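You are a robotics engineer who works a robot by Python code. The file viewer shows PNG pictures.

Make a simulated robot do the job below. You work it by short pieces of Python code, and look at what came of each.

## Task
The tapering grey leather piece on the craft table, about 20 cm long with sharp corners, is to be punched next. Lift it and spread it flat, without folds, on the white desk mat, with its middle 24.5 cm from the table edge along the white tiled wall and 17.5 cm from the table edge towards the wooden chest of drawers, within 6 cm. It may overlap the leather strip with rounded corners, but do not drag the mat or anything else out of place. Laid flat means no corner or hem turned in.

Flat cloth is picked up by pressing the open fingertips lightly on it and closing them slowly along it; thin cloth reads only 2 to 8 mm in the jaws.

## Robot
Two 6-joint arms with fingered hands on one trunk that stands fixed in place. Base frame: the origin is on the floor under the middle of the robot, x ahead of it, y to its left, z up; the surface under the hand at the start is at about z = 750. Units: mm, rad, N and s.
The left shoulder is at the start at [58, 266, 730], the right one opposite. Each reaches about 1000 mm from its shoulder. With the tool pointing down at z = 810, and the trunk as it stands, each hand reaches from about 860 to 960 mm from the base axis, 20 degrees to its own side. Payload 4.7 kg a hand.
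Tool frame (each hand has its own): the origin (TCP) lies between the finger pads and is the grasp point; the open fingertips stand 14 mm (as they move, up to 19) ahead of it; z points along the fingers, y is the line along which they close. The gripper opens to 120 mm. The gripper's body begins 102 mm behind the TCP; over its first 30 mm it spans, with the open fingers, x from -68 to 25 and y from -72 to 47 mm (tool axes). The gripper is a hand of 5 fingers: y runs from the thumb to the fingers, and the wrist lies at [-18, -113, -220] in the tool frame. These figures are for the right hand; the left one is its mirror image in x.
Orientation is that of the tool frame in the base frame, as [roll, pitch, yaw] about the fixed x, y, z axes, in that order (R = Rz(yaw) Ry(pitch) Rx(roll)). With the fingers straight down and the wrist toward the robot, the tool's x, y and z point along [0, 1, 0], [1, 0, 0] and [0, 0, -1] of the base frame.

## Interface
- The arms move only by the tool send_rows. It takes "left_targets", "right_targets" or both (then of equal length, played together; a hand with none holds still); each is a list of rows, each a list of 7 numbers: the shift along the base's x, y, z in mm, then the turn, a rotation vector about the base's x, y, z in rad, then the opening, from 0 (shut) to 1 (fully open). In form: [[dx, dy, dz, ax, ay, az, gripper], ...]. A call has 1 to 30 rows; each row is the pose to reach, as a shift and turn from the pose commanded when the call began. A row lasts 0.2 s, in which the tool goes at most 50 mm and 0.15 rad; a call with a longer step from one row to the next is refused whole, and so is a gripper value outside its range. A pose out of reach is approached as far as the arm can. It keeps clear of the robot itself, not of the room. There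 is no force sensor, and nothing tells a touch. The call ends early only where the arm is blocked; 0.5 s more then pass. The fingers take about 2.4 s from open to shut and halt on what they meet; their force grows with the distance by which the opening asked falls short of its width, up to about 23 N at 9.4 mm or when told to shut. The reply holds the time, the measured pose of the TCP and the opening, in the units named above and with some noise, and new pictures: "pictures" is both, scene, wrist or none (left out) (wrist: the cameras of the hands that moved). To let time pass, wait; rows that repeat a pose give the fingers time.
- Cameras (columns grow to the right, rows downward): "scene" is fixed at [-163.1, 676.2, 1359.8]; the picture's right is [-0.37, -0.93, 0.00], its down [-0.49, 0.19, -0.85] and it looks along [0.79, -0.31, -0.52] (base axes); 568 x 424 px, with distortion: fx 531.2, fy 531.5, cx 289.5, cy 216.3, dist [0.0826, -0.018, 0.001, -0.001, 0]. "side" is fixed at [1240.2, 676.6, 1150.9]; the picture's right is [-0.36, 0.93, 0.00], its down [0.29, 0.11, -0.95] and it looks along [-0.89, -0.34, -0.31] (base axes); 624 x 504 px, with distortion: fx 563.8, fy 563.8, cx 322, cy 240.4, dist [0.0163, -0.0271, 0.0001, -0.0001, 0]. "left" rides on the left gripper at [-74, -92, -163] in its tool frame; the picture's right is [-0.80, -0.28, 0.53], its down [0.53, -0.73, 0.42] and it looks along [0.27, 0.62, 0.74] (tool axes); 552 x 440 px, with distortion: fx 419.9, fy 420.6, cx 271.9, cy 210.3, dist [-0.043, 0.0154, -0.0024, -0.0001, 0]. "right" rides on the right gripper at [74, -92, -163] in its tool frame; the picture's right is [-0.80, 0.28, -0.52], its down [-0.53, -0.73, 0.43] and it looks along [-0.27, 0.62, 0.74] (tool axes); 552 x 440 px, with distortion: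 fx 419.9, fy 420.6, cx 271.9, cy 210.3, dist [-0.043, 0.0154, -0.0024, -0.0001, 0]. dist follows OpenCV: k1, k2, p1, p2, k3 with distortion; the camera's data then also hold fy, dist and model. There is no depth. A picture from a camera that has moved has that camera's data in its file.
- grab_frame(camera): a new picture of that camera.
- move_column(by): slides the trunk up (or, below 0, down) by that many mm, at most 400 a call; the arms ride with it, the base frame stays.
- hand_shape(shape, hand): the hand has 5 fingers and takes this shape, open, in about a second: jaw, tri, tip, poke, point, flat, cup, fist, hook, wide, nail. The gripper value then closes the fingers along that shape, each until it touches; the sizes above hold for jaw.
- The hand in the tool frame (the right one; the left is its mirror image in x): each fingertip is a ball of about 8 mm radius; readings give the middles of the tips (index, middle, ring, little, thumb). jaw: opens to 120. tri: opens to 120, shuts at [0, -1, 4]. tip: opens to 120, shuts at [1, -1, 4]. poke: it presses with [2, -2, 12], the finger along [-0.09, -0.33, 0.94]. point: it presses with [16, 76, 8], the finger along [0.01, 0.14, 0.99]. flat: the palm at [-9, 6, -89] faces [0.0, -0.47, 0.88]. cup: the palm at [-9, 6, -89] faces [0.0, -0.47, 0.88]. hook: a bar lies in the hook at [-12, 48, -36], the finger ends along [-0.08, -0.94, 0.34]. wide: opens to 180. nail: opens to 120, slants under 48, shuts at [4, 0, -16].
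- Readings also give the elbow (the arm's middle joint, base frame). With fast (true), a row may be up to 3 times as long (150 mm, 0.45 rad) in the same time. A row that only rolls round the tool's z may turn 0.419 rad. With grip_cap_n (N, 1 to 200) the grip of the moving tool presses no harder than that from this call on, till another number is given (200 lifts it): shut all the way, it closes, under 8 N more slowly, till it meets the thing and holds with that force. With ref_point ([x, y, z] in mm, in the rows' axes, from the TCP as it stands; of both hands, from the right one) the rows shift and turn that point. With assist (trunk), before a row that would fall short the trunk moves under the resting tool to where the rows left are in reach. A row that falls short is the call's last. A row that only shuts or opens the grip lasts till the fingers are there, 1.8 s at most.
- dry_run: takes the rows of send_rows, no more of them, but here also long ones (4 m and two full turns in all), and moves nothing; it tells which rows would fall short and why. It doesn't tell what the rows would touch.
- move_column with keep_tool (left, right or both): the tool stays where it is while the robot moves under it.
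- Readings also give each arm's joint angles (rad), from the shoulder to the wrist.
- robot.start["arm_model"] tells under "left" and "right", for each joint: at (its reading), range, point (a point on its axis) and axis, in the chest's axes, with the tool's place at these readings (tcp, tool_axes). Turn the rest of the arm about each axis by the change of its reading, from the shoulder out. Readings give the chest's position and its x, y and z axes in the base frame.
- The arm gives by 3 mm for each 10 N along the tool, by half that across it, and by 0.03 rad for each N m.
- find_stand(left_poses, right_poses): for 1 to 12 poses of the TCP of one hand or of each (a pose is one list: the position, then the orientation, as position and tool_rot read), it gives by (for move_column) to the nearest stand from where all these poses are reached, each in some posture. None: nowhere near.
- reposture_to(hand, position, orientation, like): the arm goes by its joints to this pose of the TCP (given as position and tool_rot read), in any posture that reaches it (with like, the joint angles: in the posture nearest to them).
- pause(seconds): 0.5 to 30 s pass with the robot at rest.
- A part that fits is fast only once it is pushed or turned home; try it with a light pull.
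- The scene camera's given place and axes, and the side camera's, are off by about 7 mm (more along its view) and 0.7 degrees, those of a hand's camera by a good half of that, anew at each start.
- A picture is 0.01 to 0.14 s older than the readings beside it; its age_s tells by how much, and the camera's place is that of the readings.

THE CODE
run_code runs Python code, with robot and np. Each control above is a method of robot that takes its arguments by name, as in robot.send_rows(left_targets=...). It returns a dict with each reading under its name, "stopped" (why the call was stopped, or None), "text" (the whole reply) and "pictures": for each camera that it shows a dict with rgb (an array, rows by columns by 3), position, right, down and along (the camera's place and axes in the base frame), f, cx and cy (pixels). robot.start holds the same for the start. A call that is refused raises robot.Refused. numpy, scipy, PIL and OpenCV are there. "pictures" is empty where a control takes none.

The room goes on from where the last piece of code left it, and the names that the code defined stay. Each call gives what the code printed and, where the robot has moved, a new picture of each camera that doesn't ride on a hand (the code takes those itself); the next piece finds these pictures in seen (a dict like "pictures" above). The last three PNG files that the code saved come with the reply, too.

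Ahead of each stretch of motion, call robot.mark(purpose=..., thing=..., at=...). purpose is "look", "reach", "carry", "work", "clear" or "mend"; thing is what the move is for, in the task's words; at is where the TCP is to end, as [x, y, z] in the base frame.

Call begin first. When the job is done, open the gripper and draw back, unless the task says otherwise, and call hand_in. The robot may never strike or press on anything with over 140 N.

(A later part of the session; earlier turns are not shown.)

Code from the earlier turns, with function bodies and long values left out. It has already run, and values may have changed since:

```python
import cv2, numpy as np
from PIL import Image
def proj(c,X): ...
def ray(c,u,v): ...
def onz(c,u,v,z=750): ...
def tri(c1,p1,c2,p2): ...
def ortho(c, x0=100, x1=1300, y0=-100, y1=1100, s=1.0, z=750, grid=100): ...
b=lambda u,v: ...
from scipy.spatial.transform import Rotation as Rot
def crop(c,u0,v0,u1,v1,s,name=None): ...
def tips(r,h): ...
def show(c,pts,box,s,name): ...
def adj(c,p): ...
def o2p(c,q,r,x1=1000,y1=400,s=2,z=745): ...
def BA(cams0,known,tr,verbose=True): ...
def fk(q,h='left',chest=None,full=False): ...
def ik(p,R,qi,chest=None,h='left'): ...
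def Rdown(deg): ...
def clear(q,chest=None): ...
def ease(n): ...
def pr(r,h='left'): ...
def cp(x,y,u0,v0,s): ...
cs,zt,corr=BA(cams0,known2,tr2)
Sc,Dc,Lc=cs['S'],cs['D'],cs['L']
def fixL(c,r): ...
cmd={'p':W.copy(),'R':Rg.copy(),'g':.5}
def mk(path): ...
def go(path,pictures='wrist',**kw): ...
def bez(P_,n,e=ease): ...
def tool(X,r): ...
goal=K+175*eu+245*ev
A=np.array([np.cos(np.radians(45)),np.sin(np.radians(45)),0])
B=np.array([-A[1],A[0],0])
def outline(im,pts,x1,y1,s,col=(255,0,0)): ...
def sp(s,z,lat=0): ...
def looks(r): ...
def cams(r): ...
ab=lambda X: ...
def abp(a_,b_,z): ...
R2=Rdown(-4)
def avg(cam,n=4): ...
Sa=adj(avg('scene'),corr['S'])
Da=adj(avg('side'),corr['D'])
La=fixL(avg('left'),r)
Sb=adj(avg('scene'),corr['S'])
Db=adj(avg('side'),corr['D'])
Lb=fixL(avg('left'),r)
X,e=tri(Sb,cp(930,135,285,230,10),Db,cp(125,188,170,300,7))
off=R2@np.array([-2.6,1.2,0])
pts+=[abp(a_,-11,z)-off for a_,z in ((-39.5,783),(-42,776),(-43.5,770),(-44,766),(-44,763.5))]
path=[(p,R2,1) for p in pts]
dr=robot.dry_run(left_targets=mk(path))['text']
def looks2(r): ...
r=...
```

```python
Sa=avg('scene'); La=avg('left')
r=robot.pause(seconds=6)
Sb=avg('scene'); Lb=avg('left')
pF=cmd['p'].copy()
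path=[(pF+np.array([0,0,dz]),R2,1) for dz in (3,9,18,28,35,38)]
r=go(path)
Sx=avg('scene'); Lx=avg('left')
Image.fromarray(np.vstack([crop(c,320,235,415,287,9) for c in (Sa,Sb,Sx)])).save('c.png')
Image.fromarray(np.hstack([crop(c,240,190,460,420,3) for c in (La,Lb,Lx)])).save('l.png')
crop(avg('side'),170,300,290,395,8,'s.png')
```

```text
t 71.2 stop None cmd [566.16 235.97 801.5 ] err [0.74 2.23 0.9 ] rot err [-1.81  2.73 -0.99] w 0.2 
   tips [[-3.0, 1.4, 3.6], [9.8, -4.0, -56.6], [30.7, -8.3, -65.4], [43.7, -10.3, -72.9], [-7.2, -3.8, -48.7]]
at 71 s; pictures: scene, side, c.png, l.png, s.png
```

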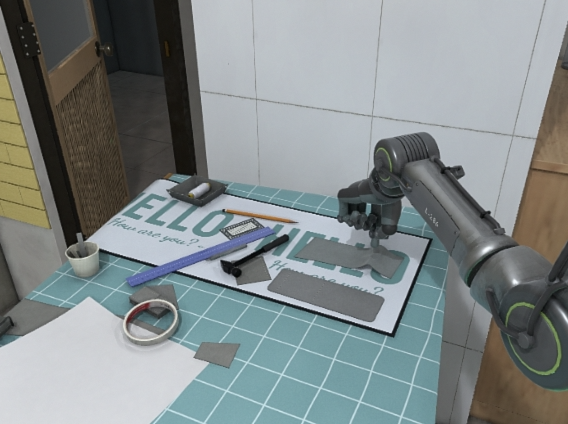

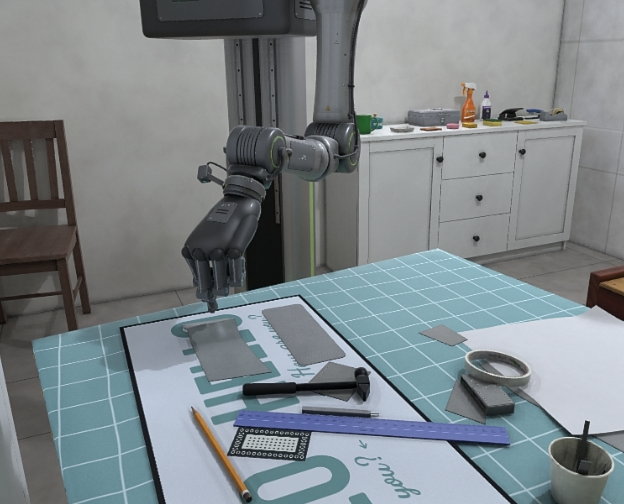

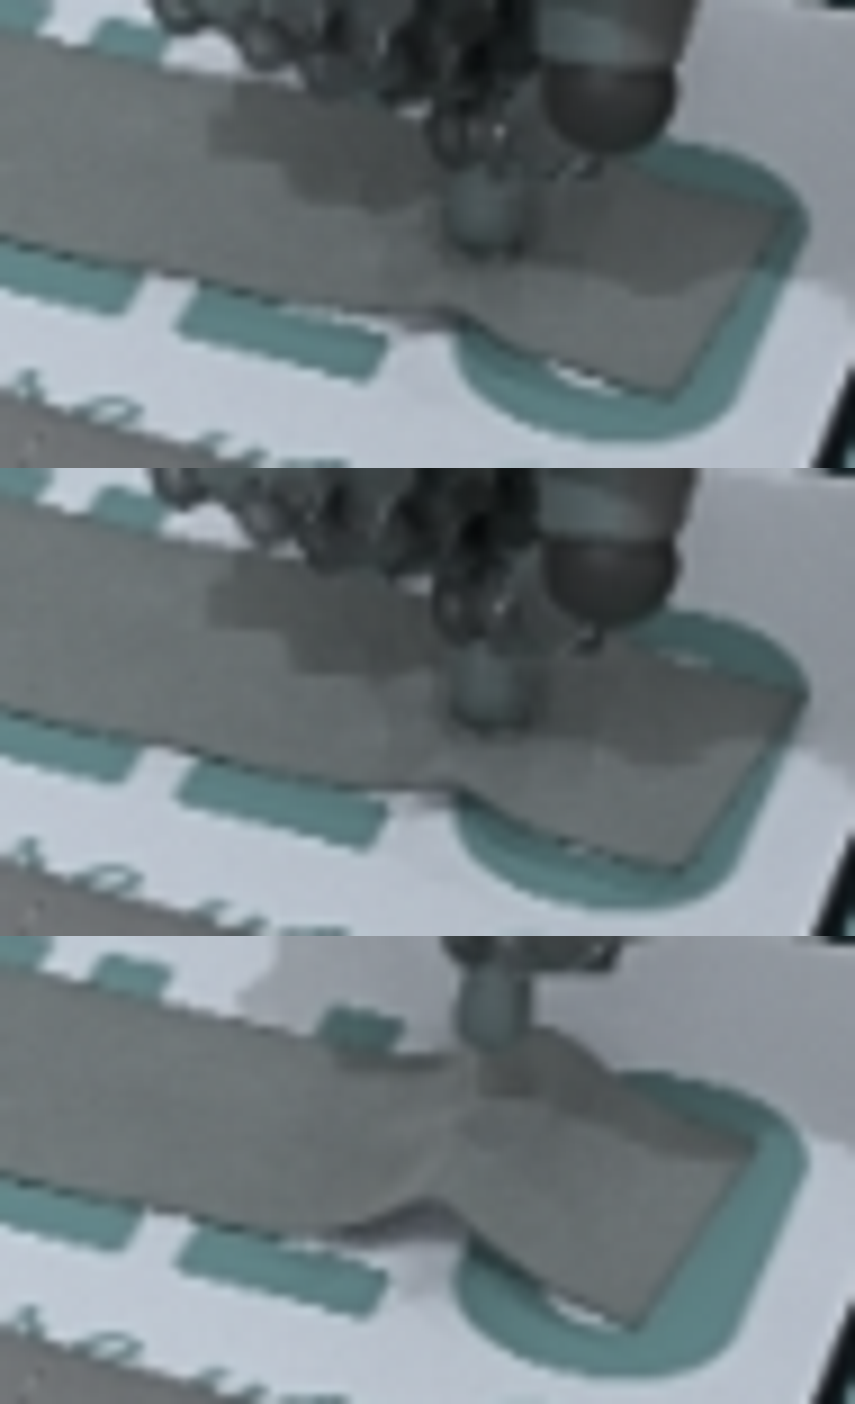

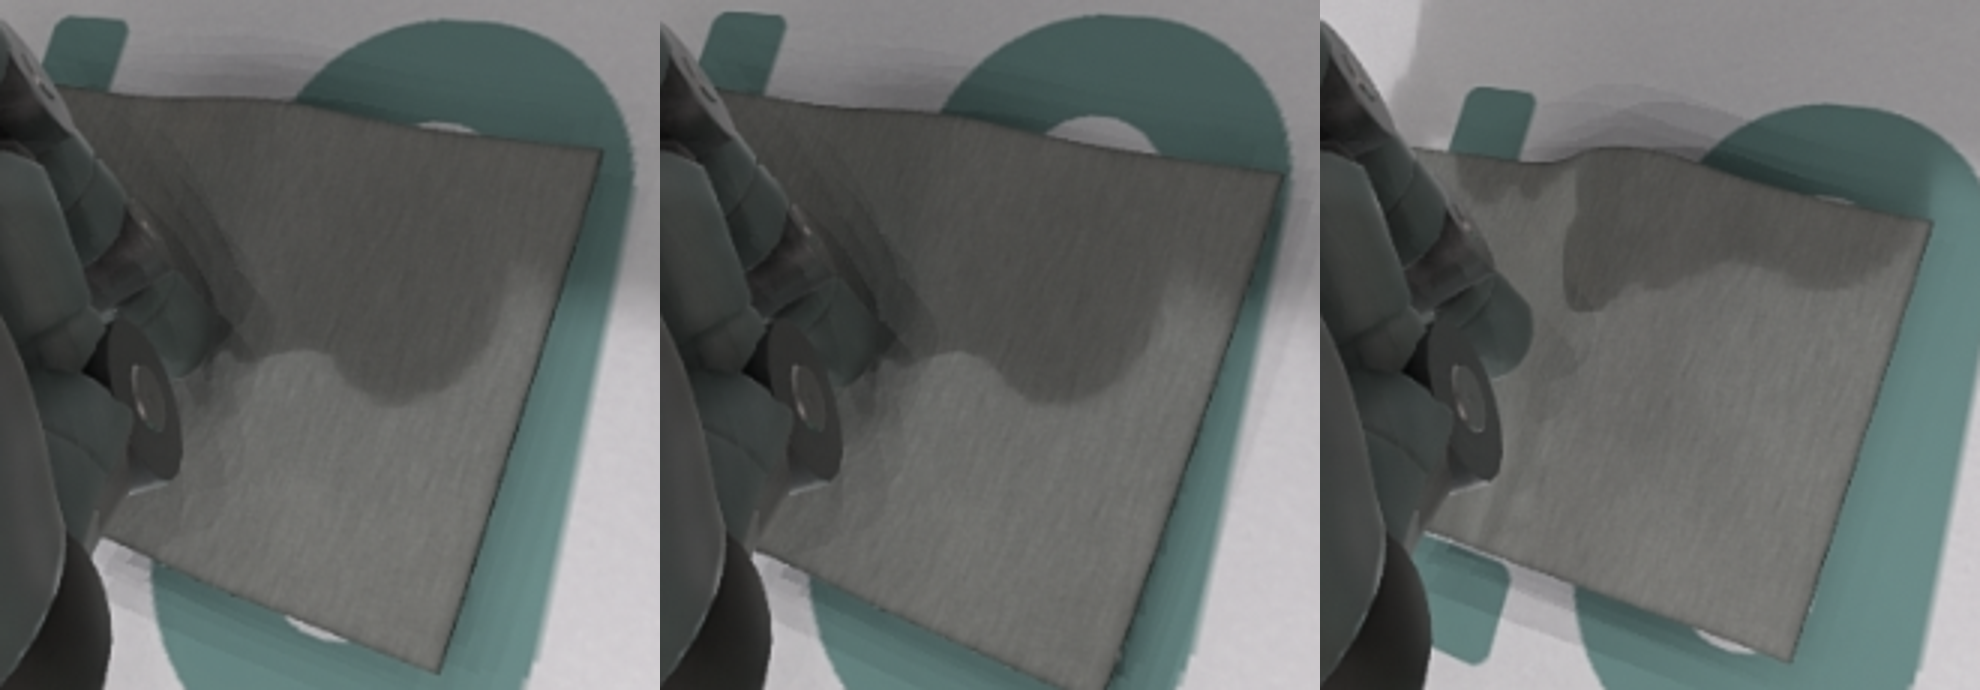

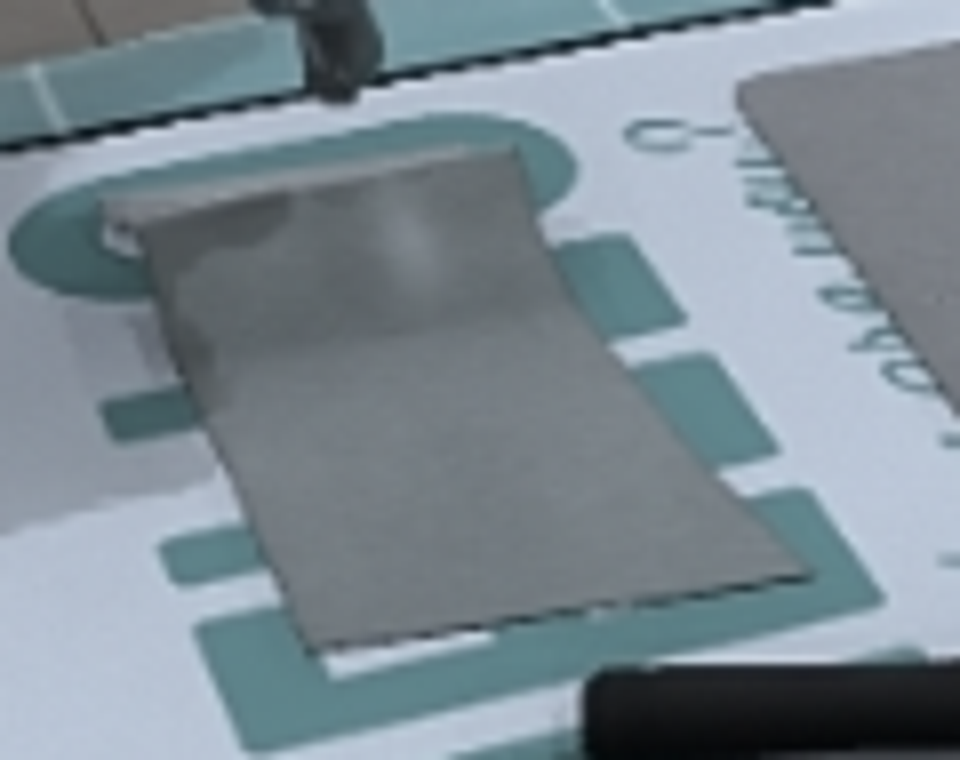

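```python
Sx=adj(avg('scene'),corr['S']); Dx=adj(avg('side'),corr['D']); Lx=fixL(avg('left'),r)
X,e=tri(Sx,cp(432,1197-936,320,235,9),Dx,cp(515,148,170,300,8)); print('crestB',ab(X),e)
X,e=tri(Sx,cp(545,1026-936,320,235,9),Lx,cp(1630-1320,147,240,190,3)); print('crestA',ab(X),e)
X,e=tri(Dx,cp(137,228,170,300,8),Lx,cp(1630-1320,147,240,190,3)); print('crestA',ab(X),e)
for n,s in [('nearB',(638,1332-936)),('nearA',(762,1140-936))]: print(n,ab(onz(Sx,*cp(*s,320,235,9),752.5)))
# height profile of an edge seen in one camera, taking the edge to lie in the upright plane through its two corners
def edge_profile(c,P0,P1,n=60,inside=+1):
    P0=np.array(P0);P1=np.array(P1); u=(P1-P0); Lg=np.linalg.norm(u); u/=Lg
    ss=np.arange(-10,Lg+10,.25); zs=np.arange(790,740,-.25)
    Sg,Z=np.meshgrid(ss,zs); X=P0+Sg[...,None]*u; X[...,2]=Z
    uv=proj(c,X).astype(np.float32); im=cv2.remap(c['rgb'],uv[...,0],uv[...,1],cv2.INTER_CUBIC).copy()
    for z in (752.5,757.5,762.5,767.5,772.5):
        y=int((790-z)*4); im[y,::6]=(255,255,0) if z>753 else (255,0,0)
    return im
nB=onz(Sx,*cp(638,396,320,235,9),752.5); fB=onz(Sx,*cp(88,270,285,230,10),752.5); nA=onz(Sx,*cp(762,204,320,235,9),752.5); fA=onz(Sx,*cp(300,70,285,230,10),752.5)
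def prof(S_,name='p.png'):
    a1=edge_profile(S_,fB,nB); a2=edge_profile(S_,fA,nA); w=min(a1.shape[1],a2.shape[1]); im=np.vstack([a1[:,:w],a2[:,:w]])
    Image.fromarray(im).resize((w*2,im.shape[0]*2),Image.BICUBIC).save(name)
prof(Sx)
```

```text
crestB [-40.99  24.1  771.62] [np.float64(0.3978948685216147), np.float64(0.39789486852173184)]
crestA [-42.28 -52.83 767.33] [np.float64(1.0511394948694894), np.float64(1.0511394948696036)]
crestA [-42.42 -50.78 770.1 ] [np.float64(1.4384854432437002), np.float64(1.4384854432436793)]
nearB [-86.09  26.72 752.5 ]
nearA [-92.92 -49.8  752.5 ]
at 71 s; pictures: p.png
```

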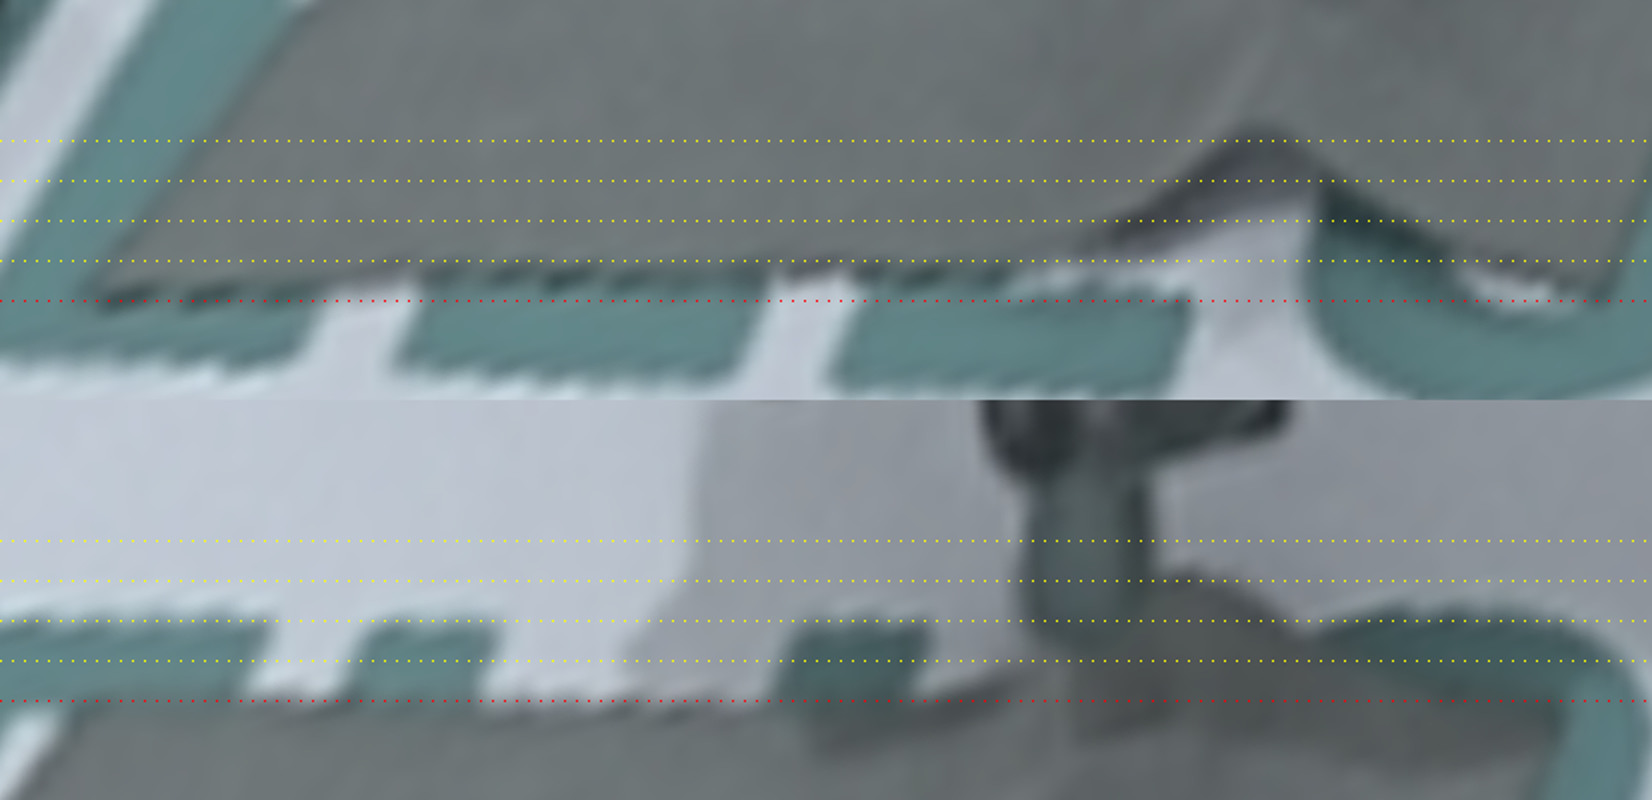

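```python
R3=Rdown(-42)
pT=abp(-43.5,-13,762.5)
robot.mark(purpose='mend',thing='tapering grey leather piece (press the crease flat)',at=[float(v) for v in pT])
p_=cmd['p'].copy(); top=abp(-40.5,-13,790)
path=[(p_+(top-p_)*f**2,Rdown(-4-38*f),float(max(.31,1-.69*(i+1)/8))) for i,f in enumerate(ease(9))]
path+=[(abp(a_,-13,z),R3,.31) for a_,z in ((-41,783),(-42.5,776),(-43.5,770),(-43.5,765.5),(-43.5,762.5))]
dr=robot.dry_run(left_targets=mk(path))['text']; print(dr)
if dr.startswith('every row'):
    r=robot.hand_shape(shape='jaw',hand='left'); pr(r)
    r=go(path); print([ab(t) for t in tips(r,'left')]); looks2(r)
```

```text
every row is in reach
left fingertips at the last pose, as now bent (base frame): [[568.0, 231.0, 758.0], [572.0, 245.0, 818.0], [583.0, 261.0, 827.0], [591.0, 273.0, 835.0], [561.0, 231.0, 811.0]]
72.1 None [567.1, 238.3, 802.4] [-3.138, 0.002, 1.498] 112.5 
 tips [[-7.2, 64.9, 5.0], [13.0, 61.2, 6.2], [32.5, 62.4, 1.8], [53.0, 55.1, -16.3], [-0.4, -66.5, 2.7]] 
 q [0.056, 0.007, 0.0, 1.749, 0.045, -1.157, -0.058] chest [4.6, 1.8, 1405.4]
t 75.7 stop None cmd [568.94 232.23 762.5 ] err [1.16 0.07 3.9 ] rot err [-1.88  0.9  -1.76] w 37.5 
   tips [[-7.0, 26.4, 3.7], [12.9, 25.4, 3.9], [32.0, 28.3, 0.0], [50.7, 30.1, -13.7], [-0.4, -28.0, 4.1]]
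[array([-48.3 , -40.49, 762.73]), array([-28.48, -38.49, 762.49]), array([ -9.25, -40.42, 766.35]), array([  9.55, -41.26, 780.02]), array([-44.46,  14.17, 762.28])]
at 76 s; pictures: scene, side, c.png, s.png, l.png
```

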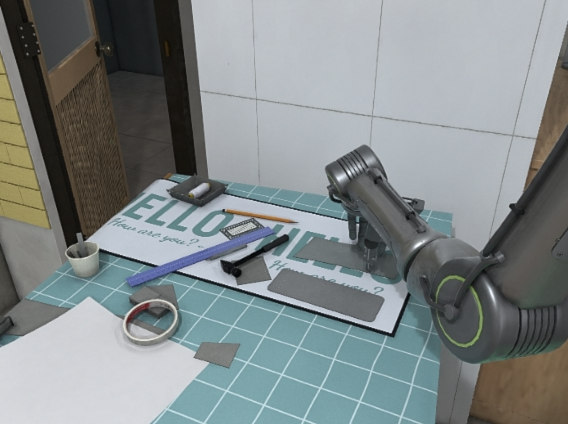

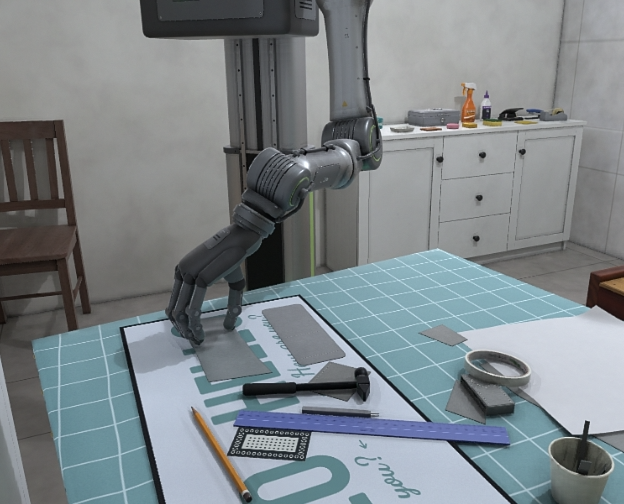

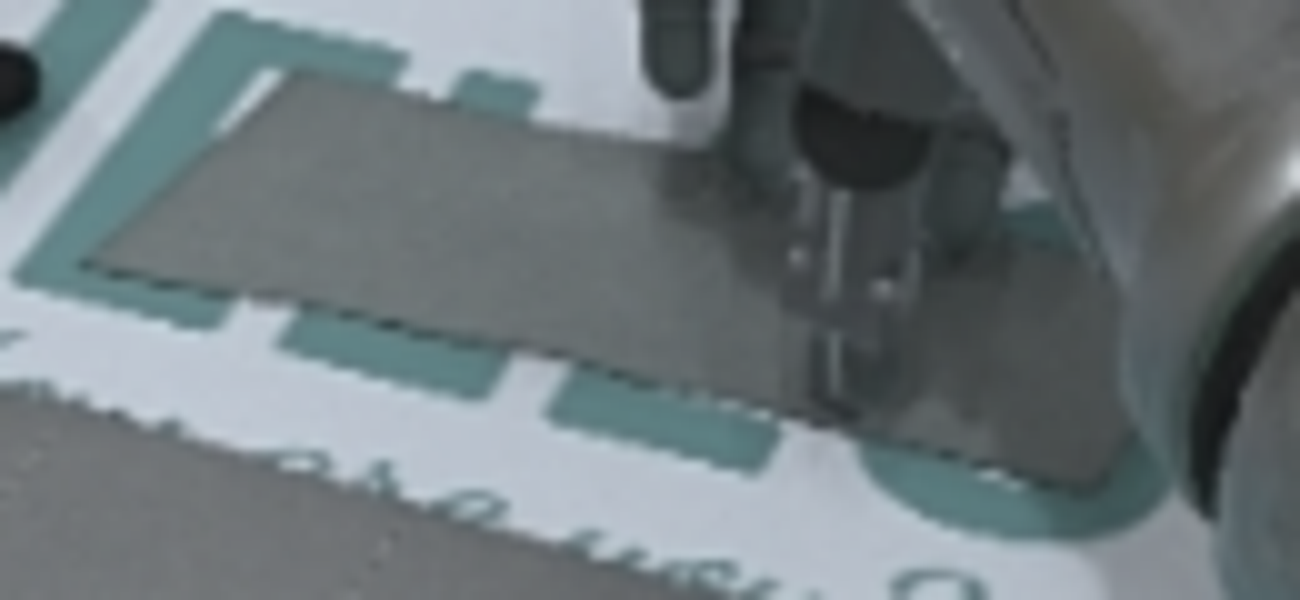

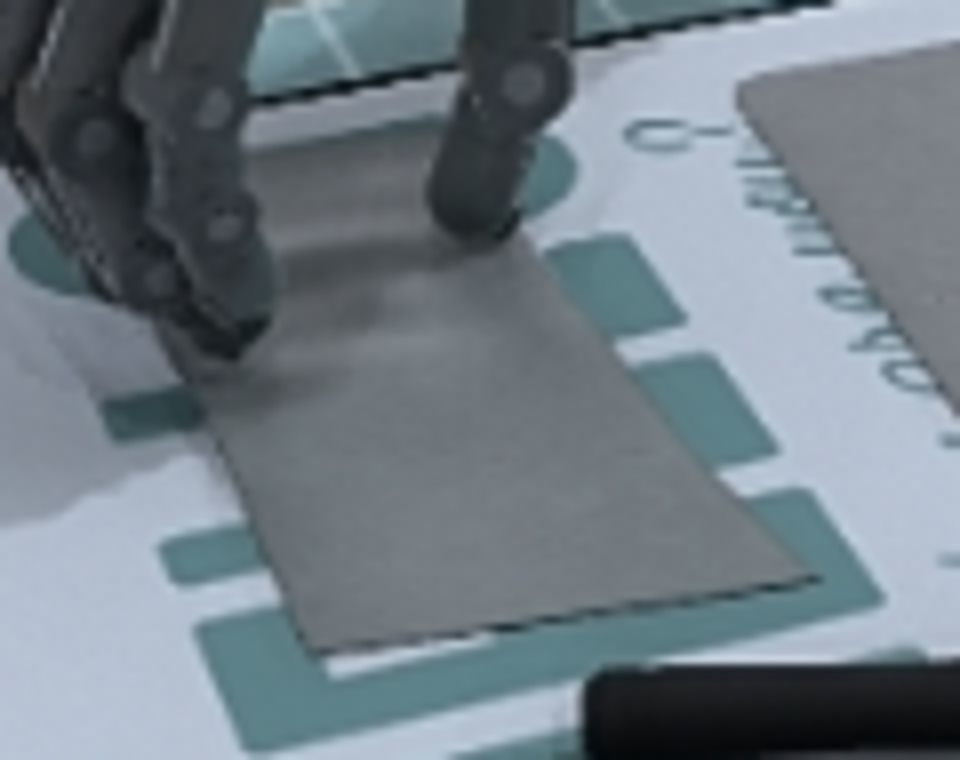

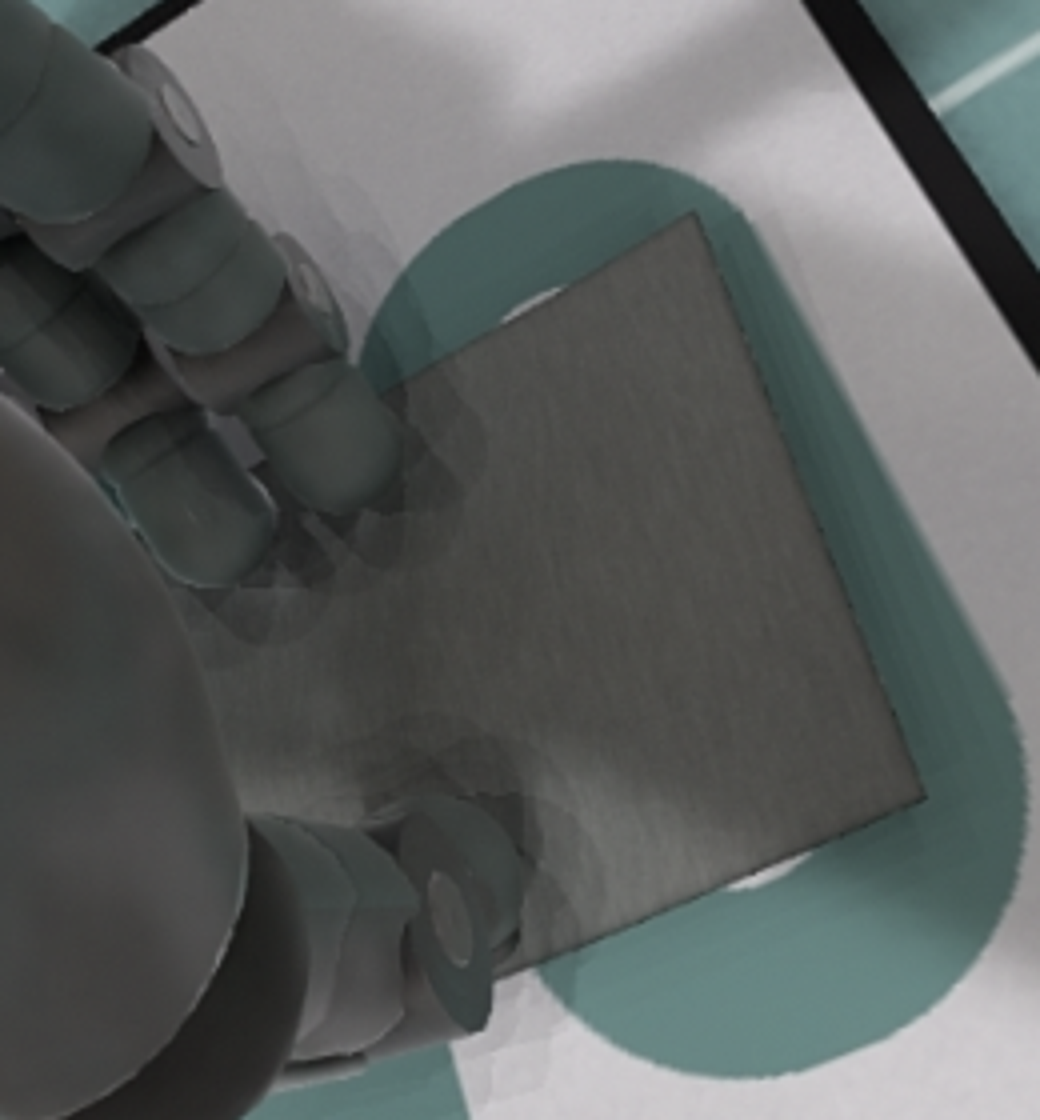

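```python
import time
t0=time.time()
r=robot.pause(seconds=30); pr(r); print(time.time()-t0)
pF=cmd['p'].copy()
path=[(pF+np.array([0,0,dz]),R3,.31) for dz in (3,7,14,24,34,40,42)]
r=go(path); looks2(r)
Sx=adj(avg('scene'),corr['S']); prof(Sx,'l.png')
```

```text
105.7 None [571.1, 231.5, 766.7] [3.139, 0.003, 0.834] 33.5 
 tips [[-6.8, 26.2, 5.6], [13.9, 25.3, 3.7], [33.1, 20.1, -0.1], [50.1, 22.8, -14.2], [0.5, -23.0, 3.9]] 
 q [0.147, 0.148, 0.0, 1.515, 0.588, -1.164, -0.773] chest [6.4, 1.4, 1406.1]
24.705580234527588
t 107.7 stop None cmd [568.94 232.23 804.5 ] err [0.46 1.47 1.  ] rot err [-0.49  3.93 -1.76] w 36.1 
   tips [[-6.6, 27.1, 5.2], [12.8, 26.8, 3.3], [31.8, 28.3, -0.4], [49.8, 29.9, -14.3], [-0.4, -28.0, 4.5]]
at 108 s; pictures: scene, side, c.png, s.png, l.png
```

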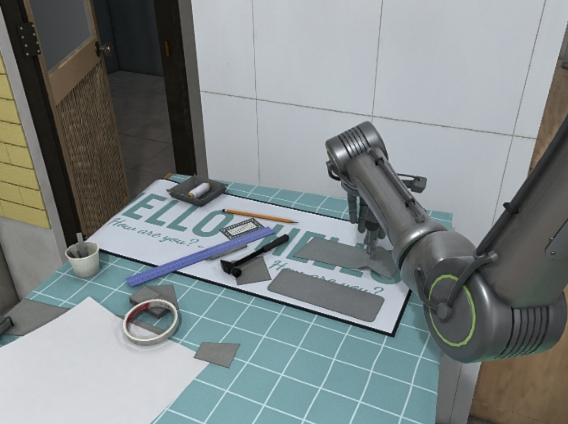

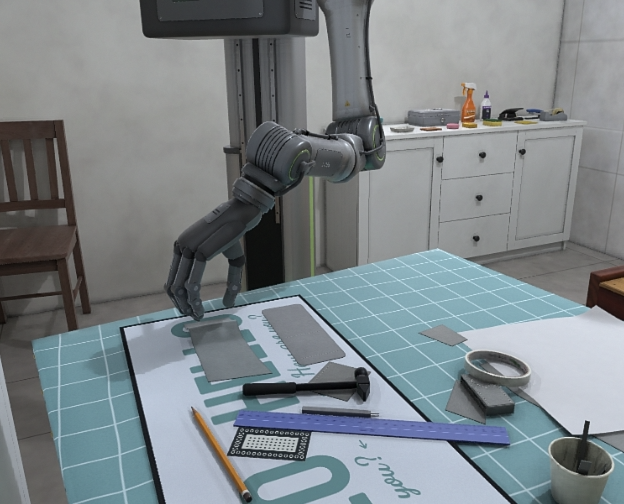

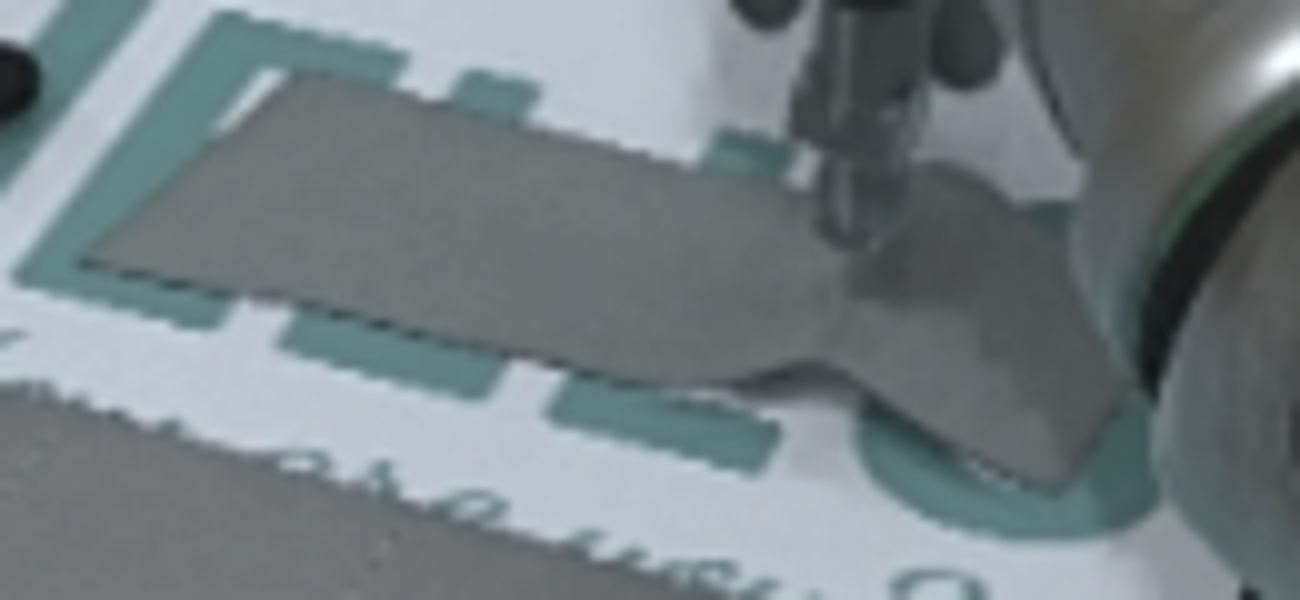

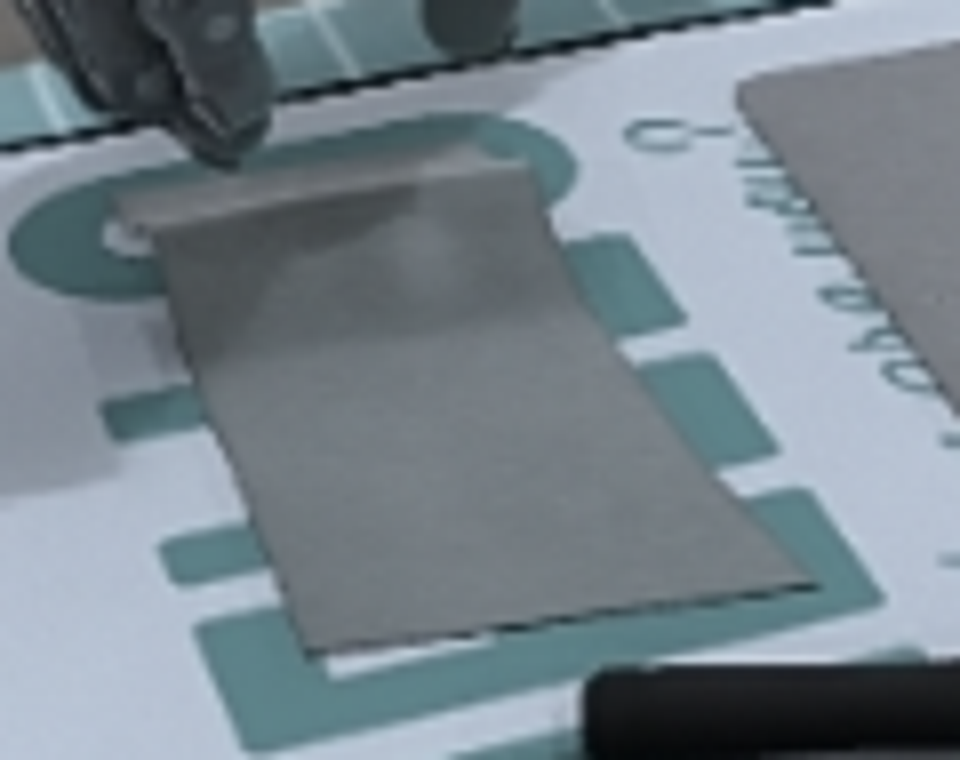

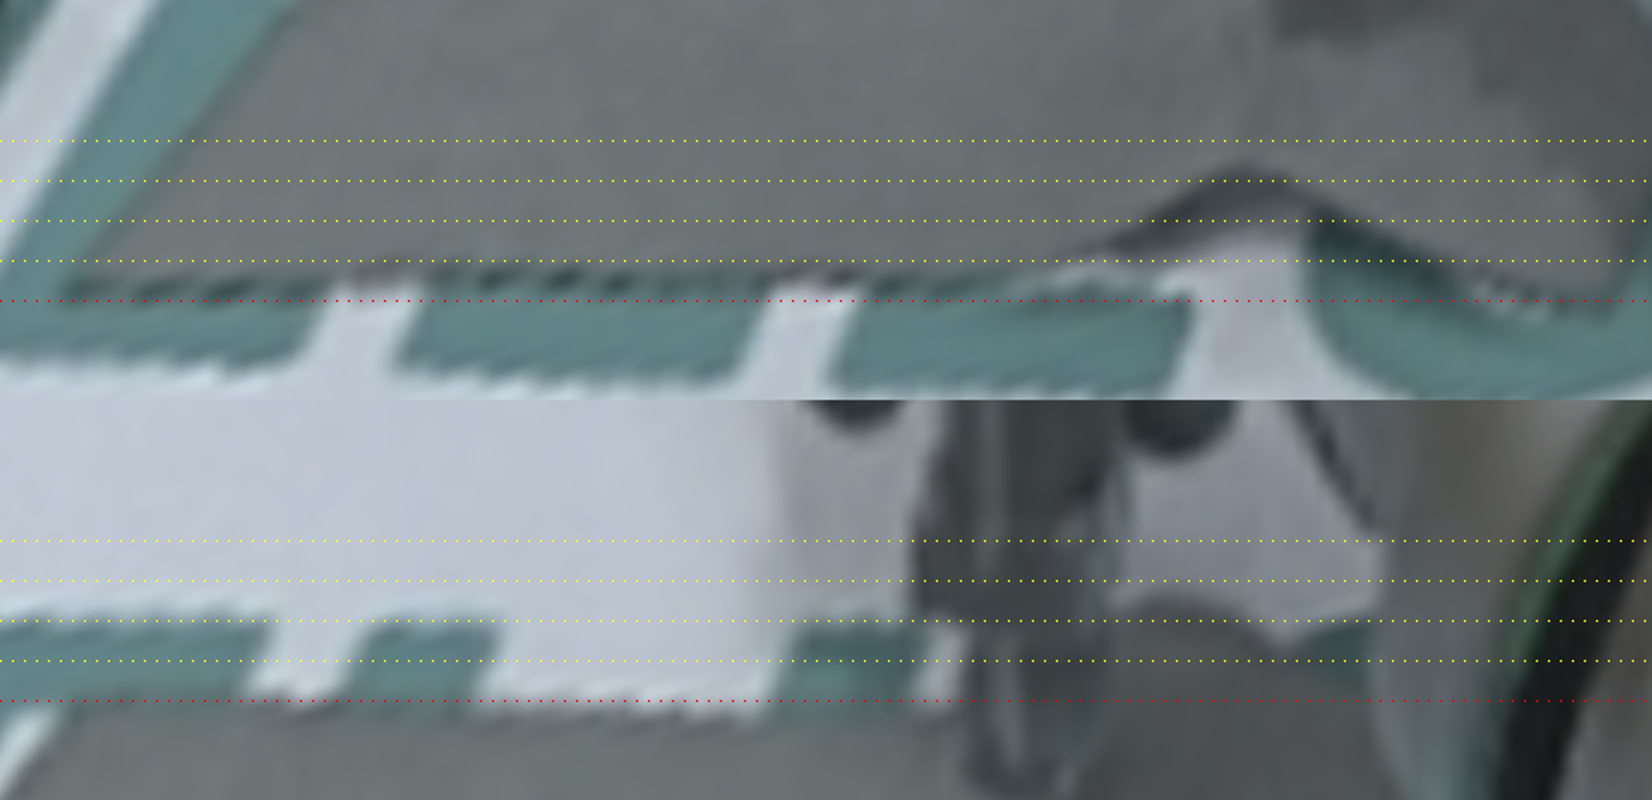

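```python
Lx=fixL(avg('left'),r); Dx=adj(avg('side'),corr['D'])
def ortho_ab(c,a0=-230,a1=150,b0=-130,b1=150,s=3,z=752,grid=50):
    aa=np.arange(a1,a0,-1/s); bb=np.arange(b1,b0,-1/s); Aa,Bb=np.meshgrid(aa,bb,indexing='ij')
    X=goal+Aa[...,None]*A+Bb[...,None]*B; X[...,2]=z
    uv=proj(c,X).astype(np.float32); im=cv2.remap(c['rgb'],uv[...,0],uv[...,1],cv2.INTER_CUBIC).copy()
    for x in range(int(np.ceil(a0/grid)*grid),a1,grid):
        y=int((a1-x)*s); im[y,::3]=(255,255,0); cv2.putText(im,f'a{x}',(2,y-2),0,0.45,(255,0,0),1)
    for x in range(int(np.ceil(b0/grid)*grid),b1,grid):
        q=int((b1-x)*s); im[::3,q]=(255,255,0); cv2.putText(im,f'b{x}',(q+2,12),0,0.45,(255,0,0),1)
    return im
Image.fromarray(np.hstack([ortho_ab(Sc,s=2.3,z=750),ortho_ab(Dc,s=2.3,z=750),ortho_ab(Lx,s=2.3,z=750)])).save('o_cmp.png')
crop(Lx,0,0,552,440,2,'l.png')
C0=np.array(r['chest position']); qn=np.array(r['left_joint angles'])
def Rt(yaw,tilt): return Rdown(yaw)@Rot.from_euler('x',np.radians(tilt)).as_matrix()   # tilt>0: fingers lower than thumb
print(Rt(-128,20)[:,1])
for b_ in (-12,20):
  for tilt in (0,12,22):
    p=abp(-178,b_,760); q,e=ik(p,Rt(-128,tilt),[.1,.1,0,1.5,.5,-1.2,-2.2]); print(b_,tilt,round(e,1),q,fk(q,full=True)[2][[3,5]].round())
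```

```text
[-0.58 -0.74 -0.34]
-12 0 0.0 [ 0.3  -0.03  0.    1.3   0.56 -1.92 -2.03] [[ 232.  248. 1006.]
 [ 557.  216.  980.]]
-12 12 0.0 [ 0.23 -0.12  0.    1.44  0.27 -1.89 -2.07] [[ 201.  210. 1000.]
 [ 527.  178.  999.]]
-12 22 0.0 [ 0.17 -0.22  0.    1.52  0.01 -1.83 -2.13] [[ 175.  172. 1000.]
 [ 501.  145. 1007.]]
20 0 0.0 [ 0.24 -0.    0.    1.39  0.58 -1.95 -2.04] [[208. 262. 998.]
 [534. 239. 980.]]
20 12 0.0 [ 0.17 -0.1   0.    1.53  0.28 -1.93 -2.09] [[178. 222. 992.]
 [504. 201. 999.]]
20 22 0.0 [ 0.11 -0.2   0.    1.6   0.02 -1.86 -2.16] [[ 151.  182.  993.]
 [ 478.  167. 1007.]]
at 108 s; pictures: o_cmp.png, l.png
```

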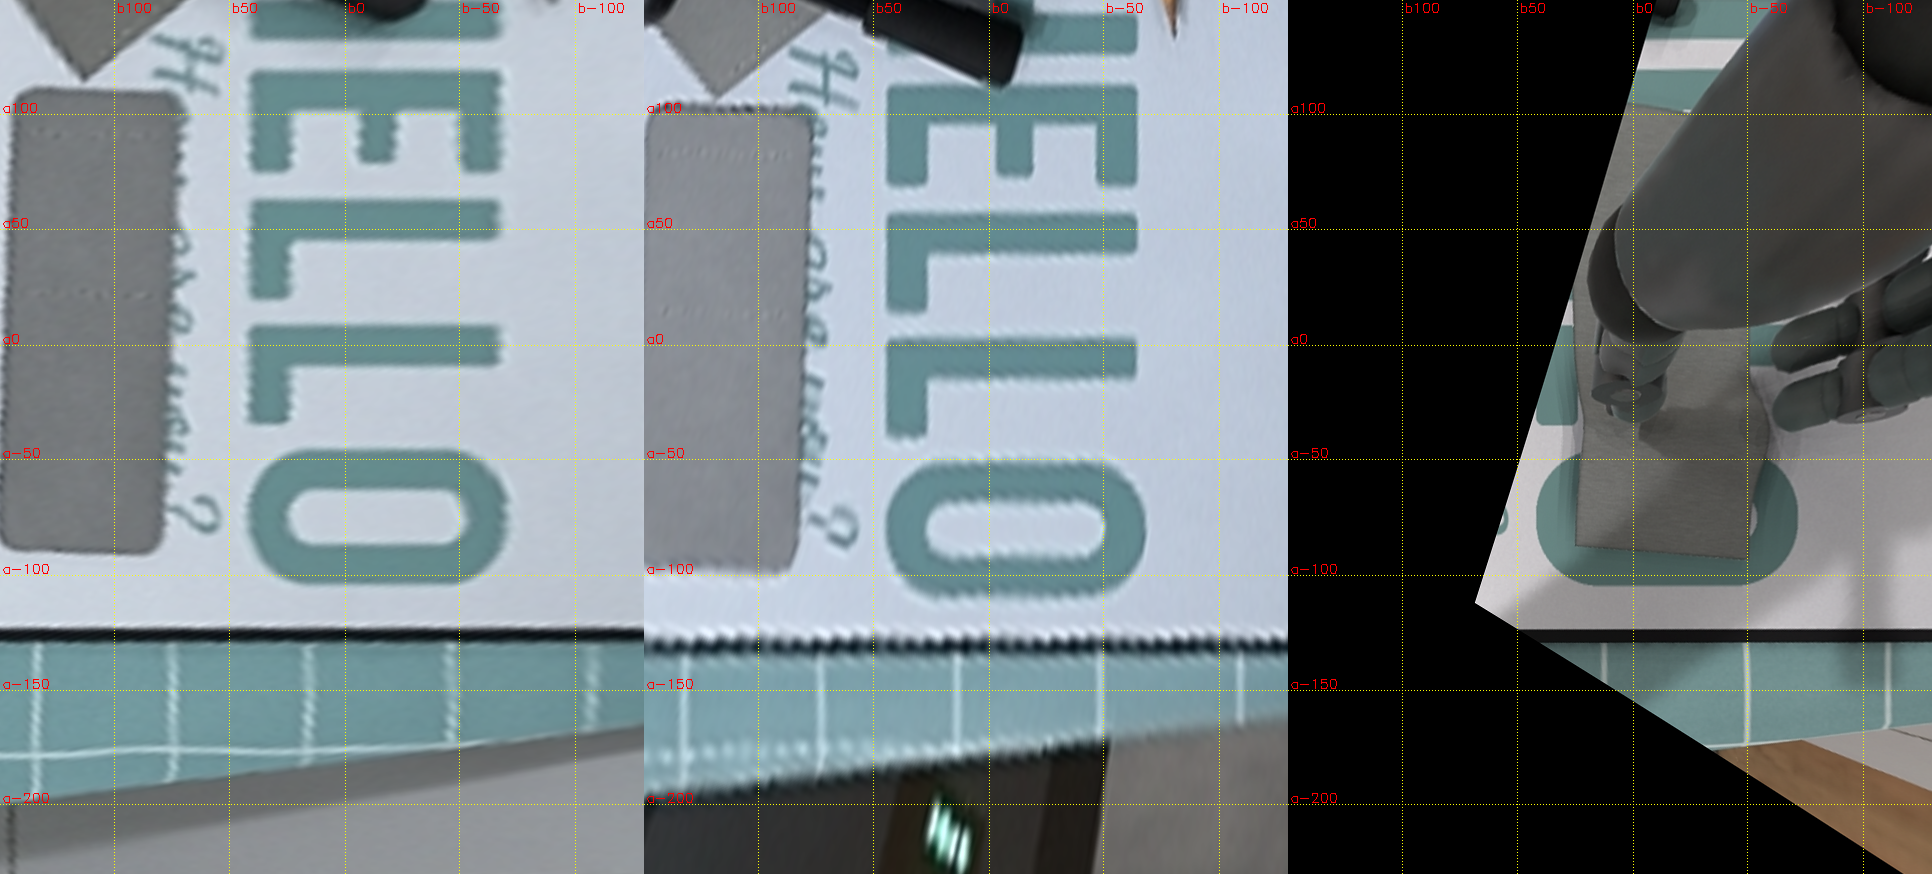

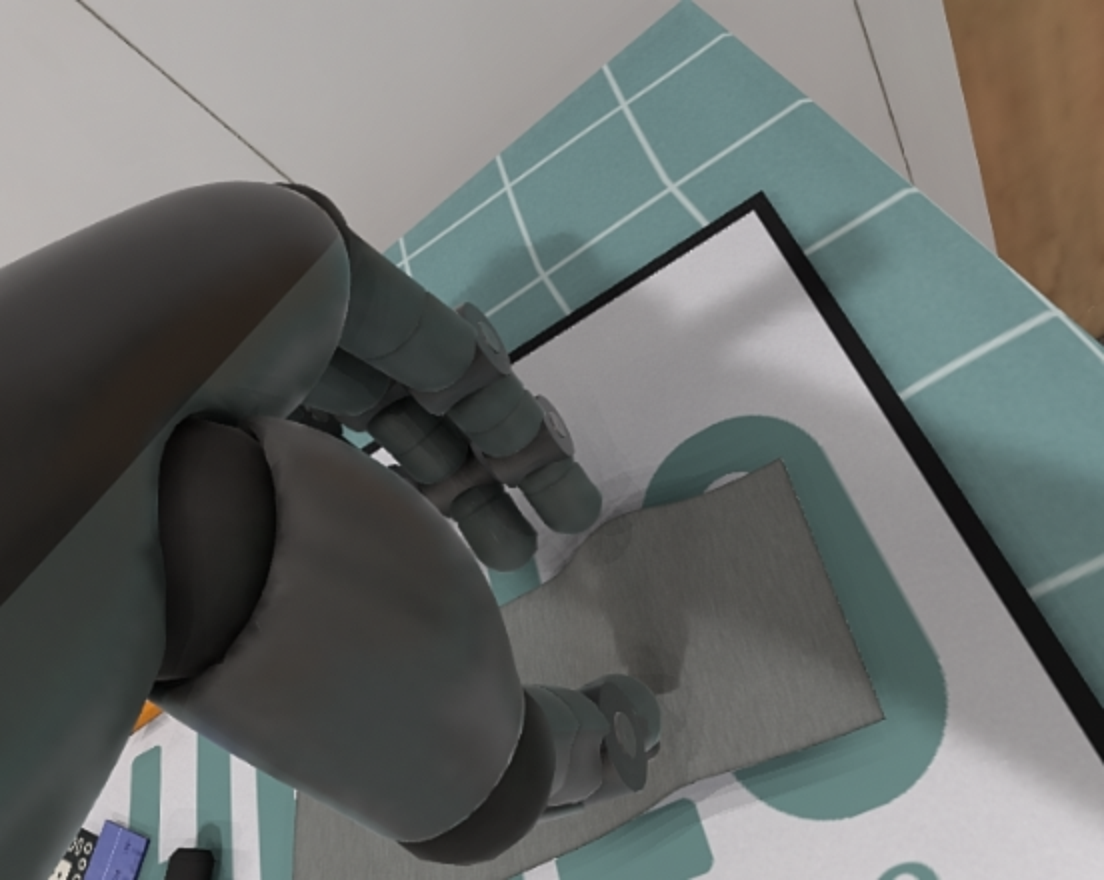

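```python
def Rtr(yaw,tilt,roll=0): return Rdown(yaw)@Rot.from_euler('x',np.radians(tilt)).as_matrix()@Rot.from_euler('y',np.radians(roll)).as_matrix()
def bythumb(th,yaw,tilt,w,roll=0):
    R=Rtr(yaw,tilt,roll); return (np.array(th)-R@np.array([0,-(w/2+9.5),4.]),R,w/120)
for roll in (0,6,-6):
  print('roll',roll)
  for nm,th,yaw_,tilt,w in [('start',abp(-44,-12,762),-133,0,17),('edge',abp(-157,-6,759),-130,5,17),('under',abp(-157,-6,759),-130,19,45),('up',abp(-157,-6,759),-130,-5,6),('back0',abp(-45,-6,762),-130,0,30),('back1',abp(70,-6,762),-133,0,30)]:
    p,R,g_=bythumb(th,yaw_,tilt,w,roll); q,e=ik(p,R,[.1,.1,0,1.5,.5,-1.2,-2.2])
    d1=robot.dry_run(left_targets=mk([(cmd['p'],Rdown(-85),.3),(bythumb(abp(-44,-12,800),-133,0,17)[0],Rdown(-133),.3),(p,R,g_)]))['text'].split('\n')[0]
    print(' ',nm,round(e,1),q,d1[:170])
```

```text
roll 0
  start 0.0 [ 0.53  0.14  0.    0.94  0.67 -1.86 -2.21] every row is in reach
  edge 0.0 [ 0.27 -0.06  0.    1.37  0.44 -1.93 -2.07] every row is in reach
  under 0.0 [ 0.17 -0.21  0.    1.5   0.06 -1.84 -2.16] left hand would fall short: row 3 (row 3: the arm would meet the robot's body; short by 20.0 mm and 0.052 rad; no clear posture reaches the last pose from here; it does w
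  up 0.0 [ 0.34  0.02  0.    1.22  0.67 -1.94 -2.06] every row is in reach
  back0 0.0 [ 0.49  0.14  0.    1.01  0.69 -1.86 -2.15] every row is in reach
  back1 5.9 [ 0.88  0.26  0.    0.17  0.71 -1.57 -2.55] left hand would fall short: row 3 (row 3: the arm is stretched; short by 16.0 mm and 0.0 rad; the last pose is in reach with the trunk moved by -50.0 mm; with assist the 
roll 6
  start 0.0 [ 0.47  0.16  0.    1.03  0.74 -1.83 -2.25] every row is in reach
  edge 0.0 [ 0.23 -0.05  0.    1.44  0.49 -1.89 -2.13] every row is in reach
  under 0.0 [ 0.12 -0.2   0.    1.57  0.11 -1.8  -2.23] left hand would fall short: row 3 (row 3: the arm would meet the robot's body; short by 14.0 mm and 0.035 rad; no clear posture reaches the last pose from here; it does w
  up 0.0 [ 0.29  0.04  0.    1.29  0.72 -1.9  -2.11] every row is in reach
  back0 0.0 [ 0.44  0.16  0.    1.09  0.75 -1.82 -2.19] every row is in reach
  back1 0.0 [ 0.8   0.29  0.    0.34  0.79 -1.62 -2.57] every row is in reach
roll -6
  start 0.0 [ 0.59  0.12  0.    0.83  0.61 -1.87 -2.18] every row is in reach
  edge 0.0 [ 0.33 -0.07  0.    1.29  0.39 -1.97 -2.02] every row is in reach
  under 0.0 [ 0.22 -0.21  0.    1.42  0.02 -1.88 -2.08] left hand would fall short: row 3 (row 3: the arm would meet the robot's body; short by 24.0 mm and 0.07 rad; no clear posture reaches the last pose from here; it does wi
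  up 0.0 [ 0.4   0.01  0.    1.13  0.62 -1.98 -2.02] every row is in reach
  back0 0.0 [ 0.55  0.12  0.    0.9   0.63 -1.88 -2.12] every row is in reach
  back1 14.6 [ 0.9   0.24  0.    0.17  0.64 -1.58 -2.47] left hand would fall short: row 3 (row 3: the arm is stretched; short by 29.0 mm and 0.017 rad; the last pose is in reach with the trunk moved by -50.0 mm; with assist th
at 108 s; pictures: scene, side
```

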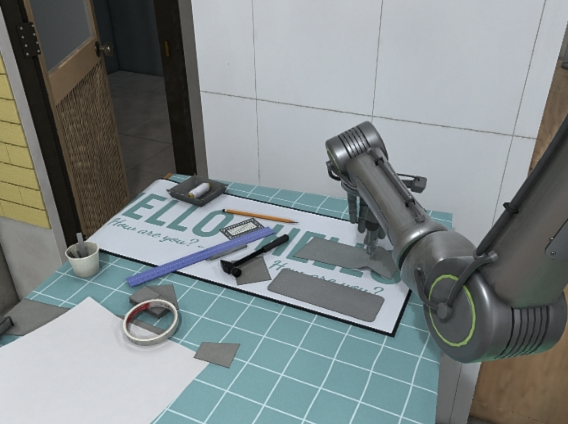

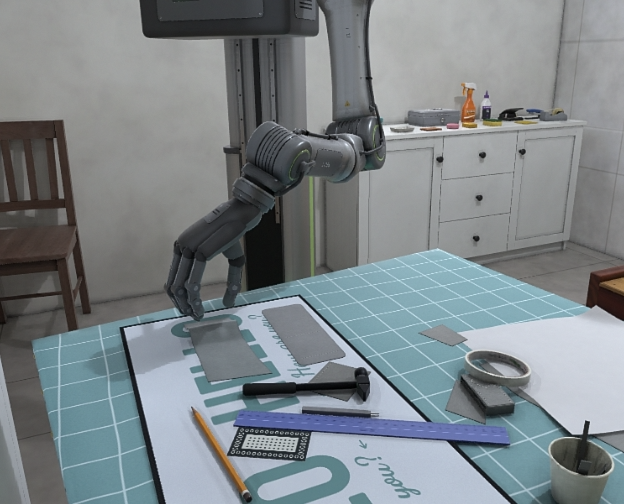

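```python
for b_ in (-8,4):
 for yaw_ in (-135,-128,-118):
  for tilt in (14,17):
   for roll in (4,10):
    th=abp(-158-0.12*(b_+8),b_,759)
    p,R,g_=bythumb(th,yaw_,tilt,40,roll); q,e=ik(p,R,[.1,.1,0,1.5,.5,-1.2,-2.2])
    d1=robot.dry_run(left_targets=mk([(cmd['p'],Rdown(-85),.3),(bythumb(abp(-44,-12,800),-133,0,17)[0],Rdown(-133),.3),(p,R,g_)]))['text'].split('\n')[0]
    print(b_,yaw_,tilt,roll,q[:2],d1[:110])
```

```text
-8 -135 14 4 [ 0.18 -0.16] every row is in reach
-8 -135 14 10 [ 0.13 -0.14] every row is in reach
-8 -135 17 4 [ 0.16 -0.18] left hand would fall short: row 3 (row 3: the arm would meet the robot's body; short by 10.0 mm and 0.017 rad;
-8 -135 17 10 [ 0.11 -0.16] every row is in reach
-8 -128 14 4 [ 0.17 -0.15] every row is in reach
-8 -128 14 10 [ 0.12 -0.14] every row is in reach
-8 -128 17 4 [ 0.15 -0.18] left hand would fall short: row 3 (row 3: the arm would meet the robot's body; short by 10.0 mm and 0.017 rad;
-8 -128 17 10 [ 0.11 -0.17] left hand would fall short: row 3 (row 3: the arm would meet the robot's body; short by 3.0 mm and 0.0 rad; th
-8 -118 14 4 [ 0.16 -0.15] every row is in reach
-8 -118 14 10 [ 0.11 -0.15] every row is in reach
-8 -118 17 4 [ 0.15 -0.18] left hand would fall short: row 3 (row 3: the arm would meet the robot's body; short by 8.0 mm and 0.017 rad; 
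-8 -118 17 10 [ 0.1  -0.18] left hand would fall short: row 3 (row 3: the arm would meet the robot's body; short by 6.0 mm and 0.017 rad; 
4 -135 14 4 [ 0.15 -0.15] every row is in reach
4 -135 14 10 [ 0.11 -0.13] every row is in reach
4 -135 17 4 [ 0.13 -0.18] left hand would fall short: row 3 (row 3: the arm would meet the robot's body; short by 7.0 mm and 0.017 rad; 
4 -135 17 10 [ 0.09 -0.16] every row is in reach
4 -128 14 4 [ 0.15 -0.15] every row is in reach
4 -128 14 10 [ 0.1  -0.13] every row is in reach
4 -128 17 4 [ 0.13 -0.18] left hand would fall short: row 3 (row 3: the arm would meet the robot's body; short by 7.0 mm and 0.017 rad; 
4 -128 17 10 [ 0.08 -0.16] every row is in reach
4 -118 14 4 [ 0.14 -0.15] every row is in reach
4 -118 14 10 [ 0.08 -0.14] every row is in reach
4 -118 17 4 [ 0.12 -0.17] left hand would fall short: row 3 (row 3: the arm would meet the robot's body; short by 6.0 mm and 0.017 rad; 
4 -118 17 10 [ 0.07 -0.17] left hand would fall short: row 3 (row 3: the arm would meet the robot's body; short by 3.0 mm and 0.0 rad; th
at 108 s; pictures: scene, side
```

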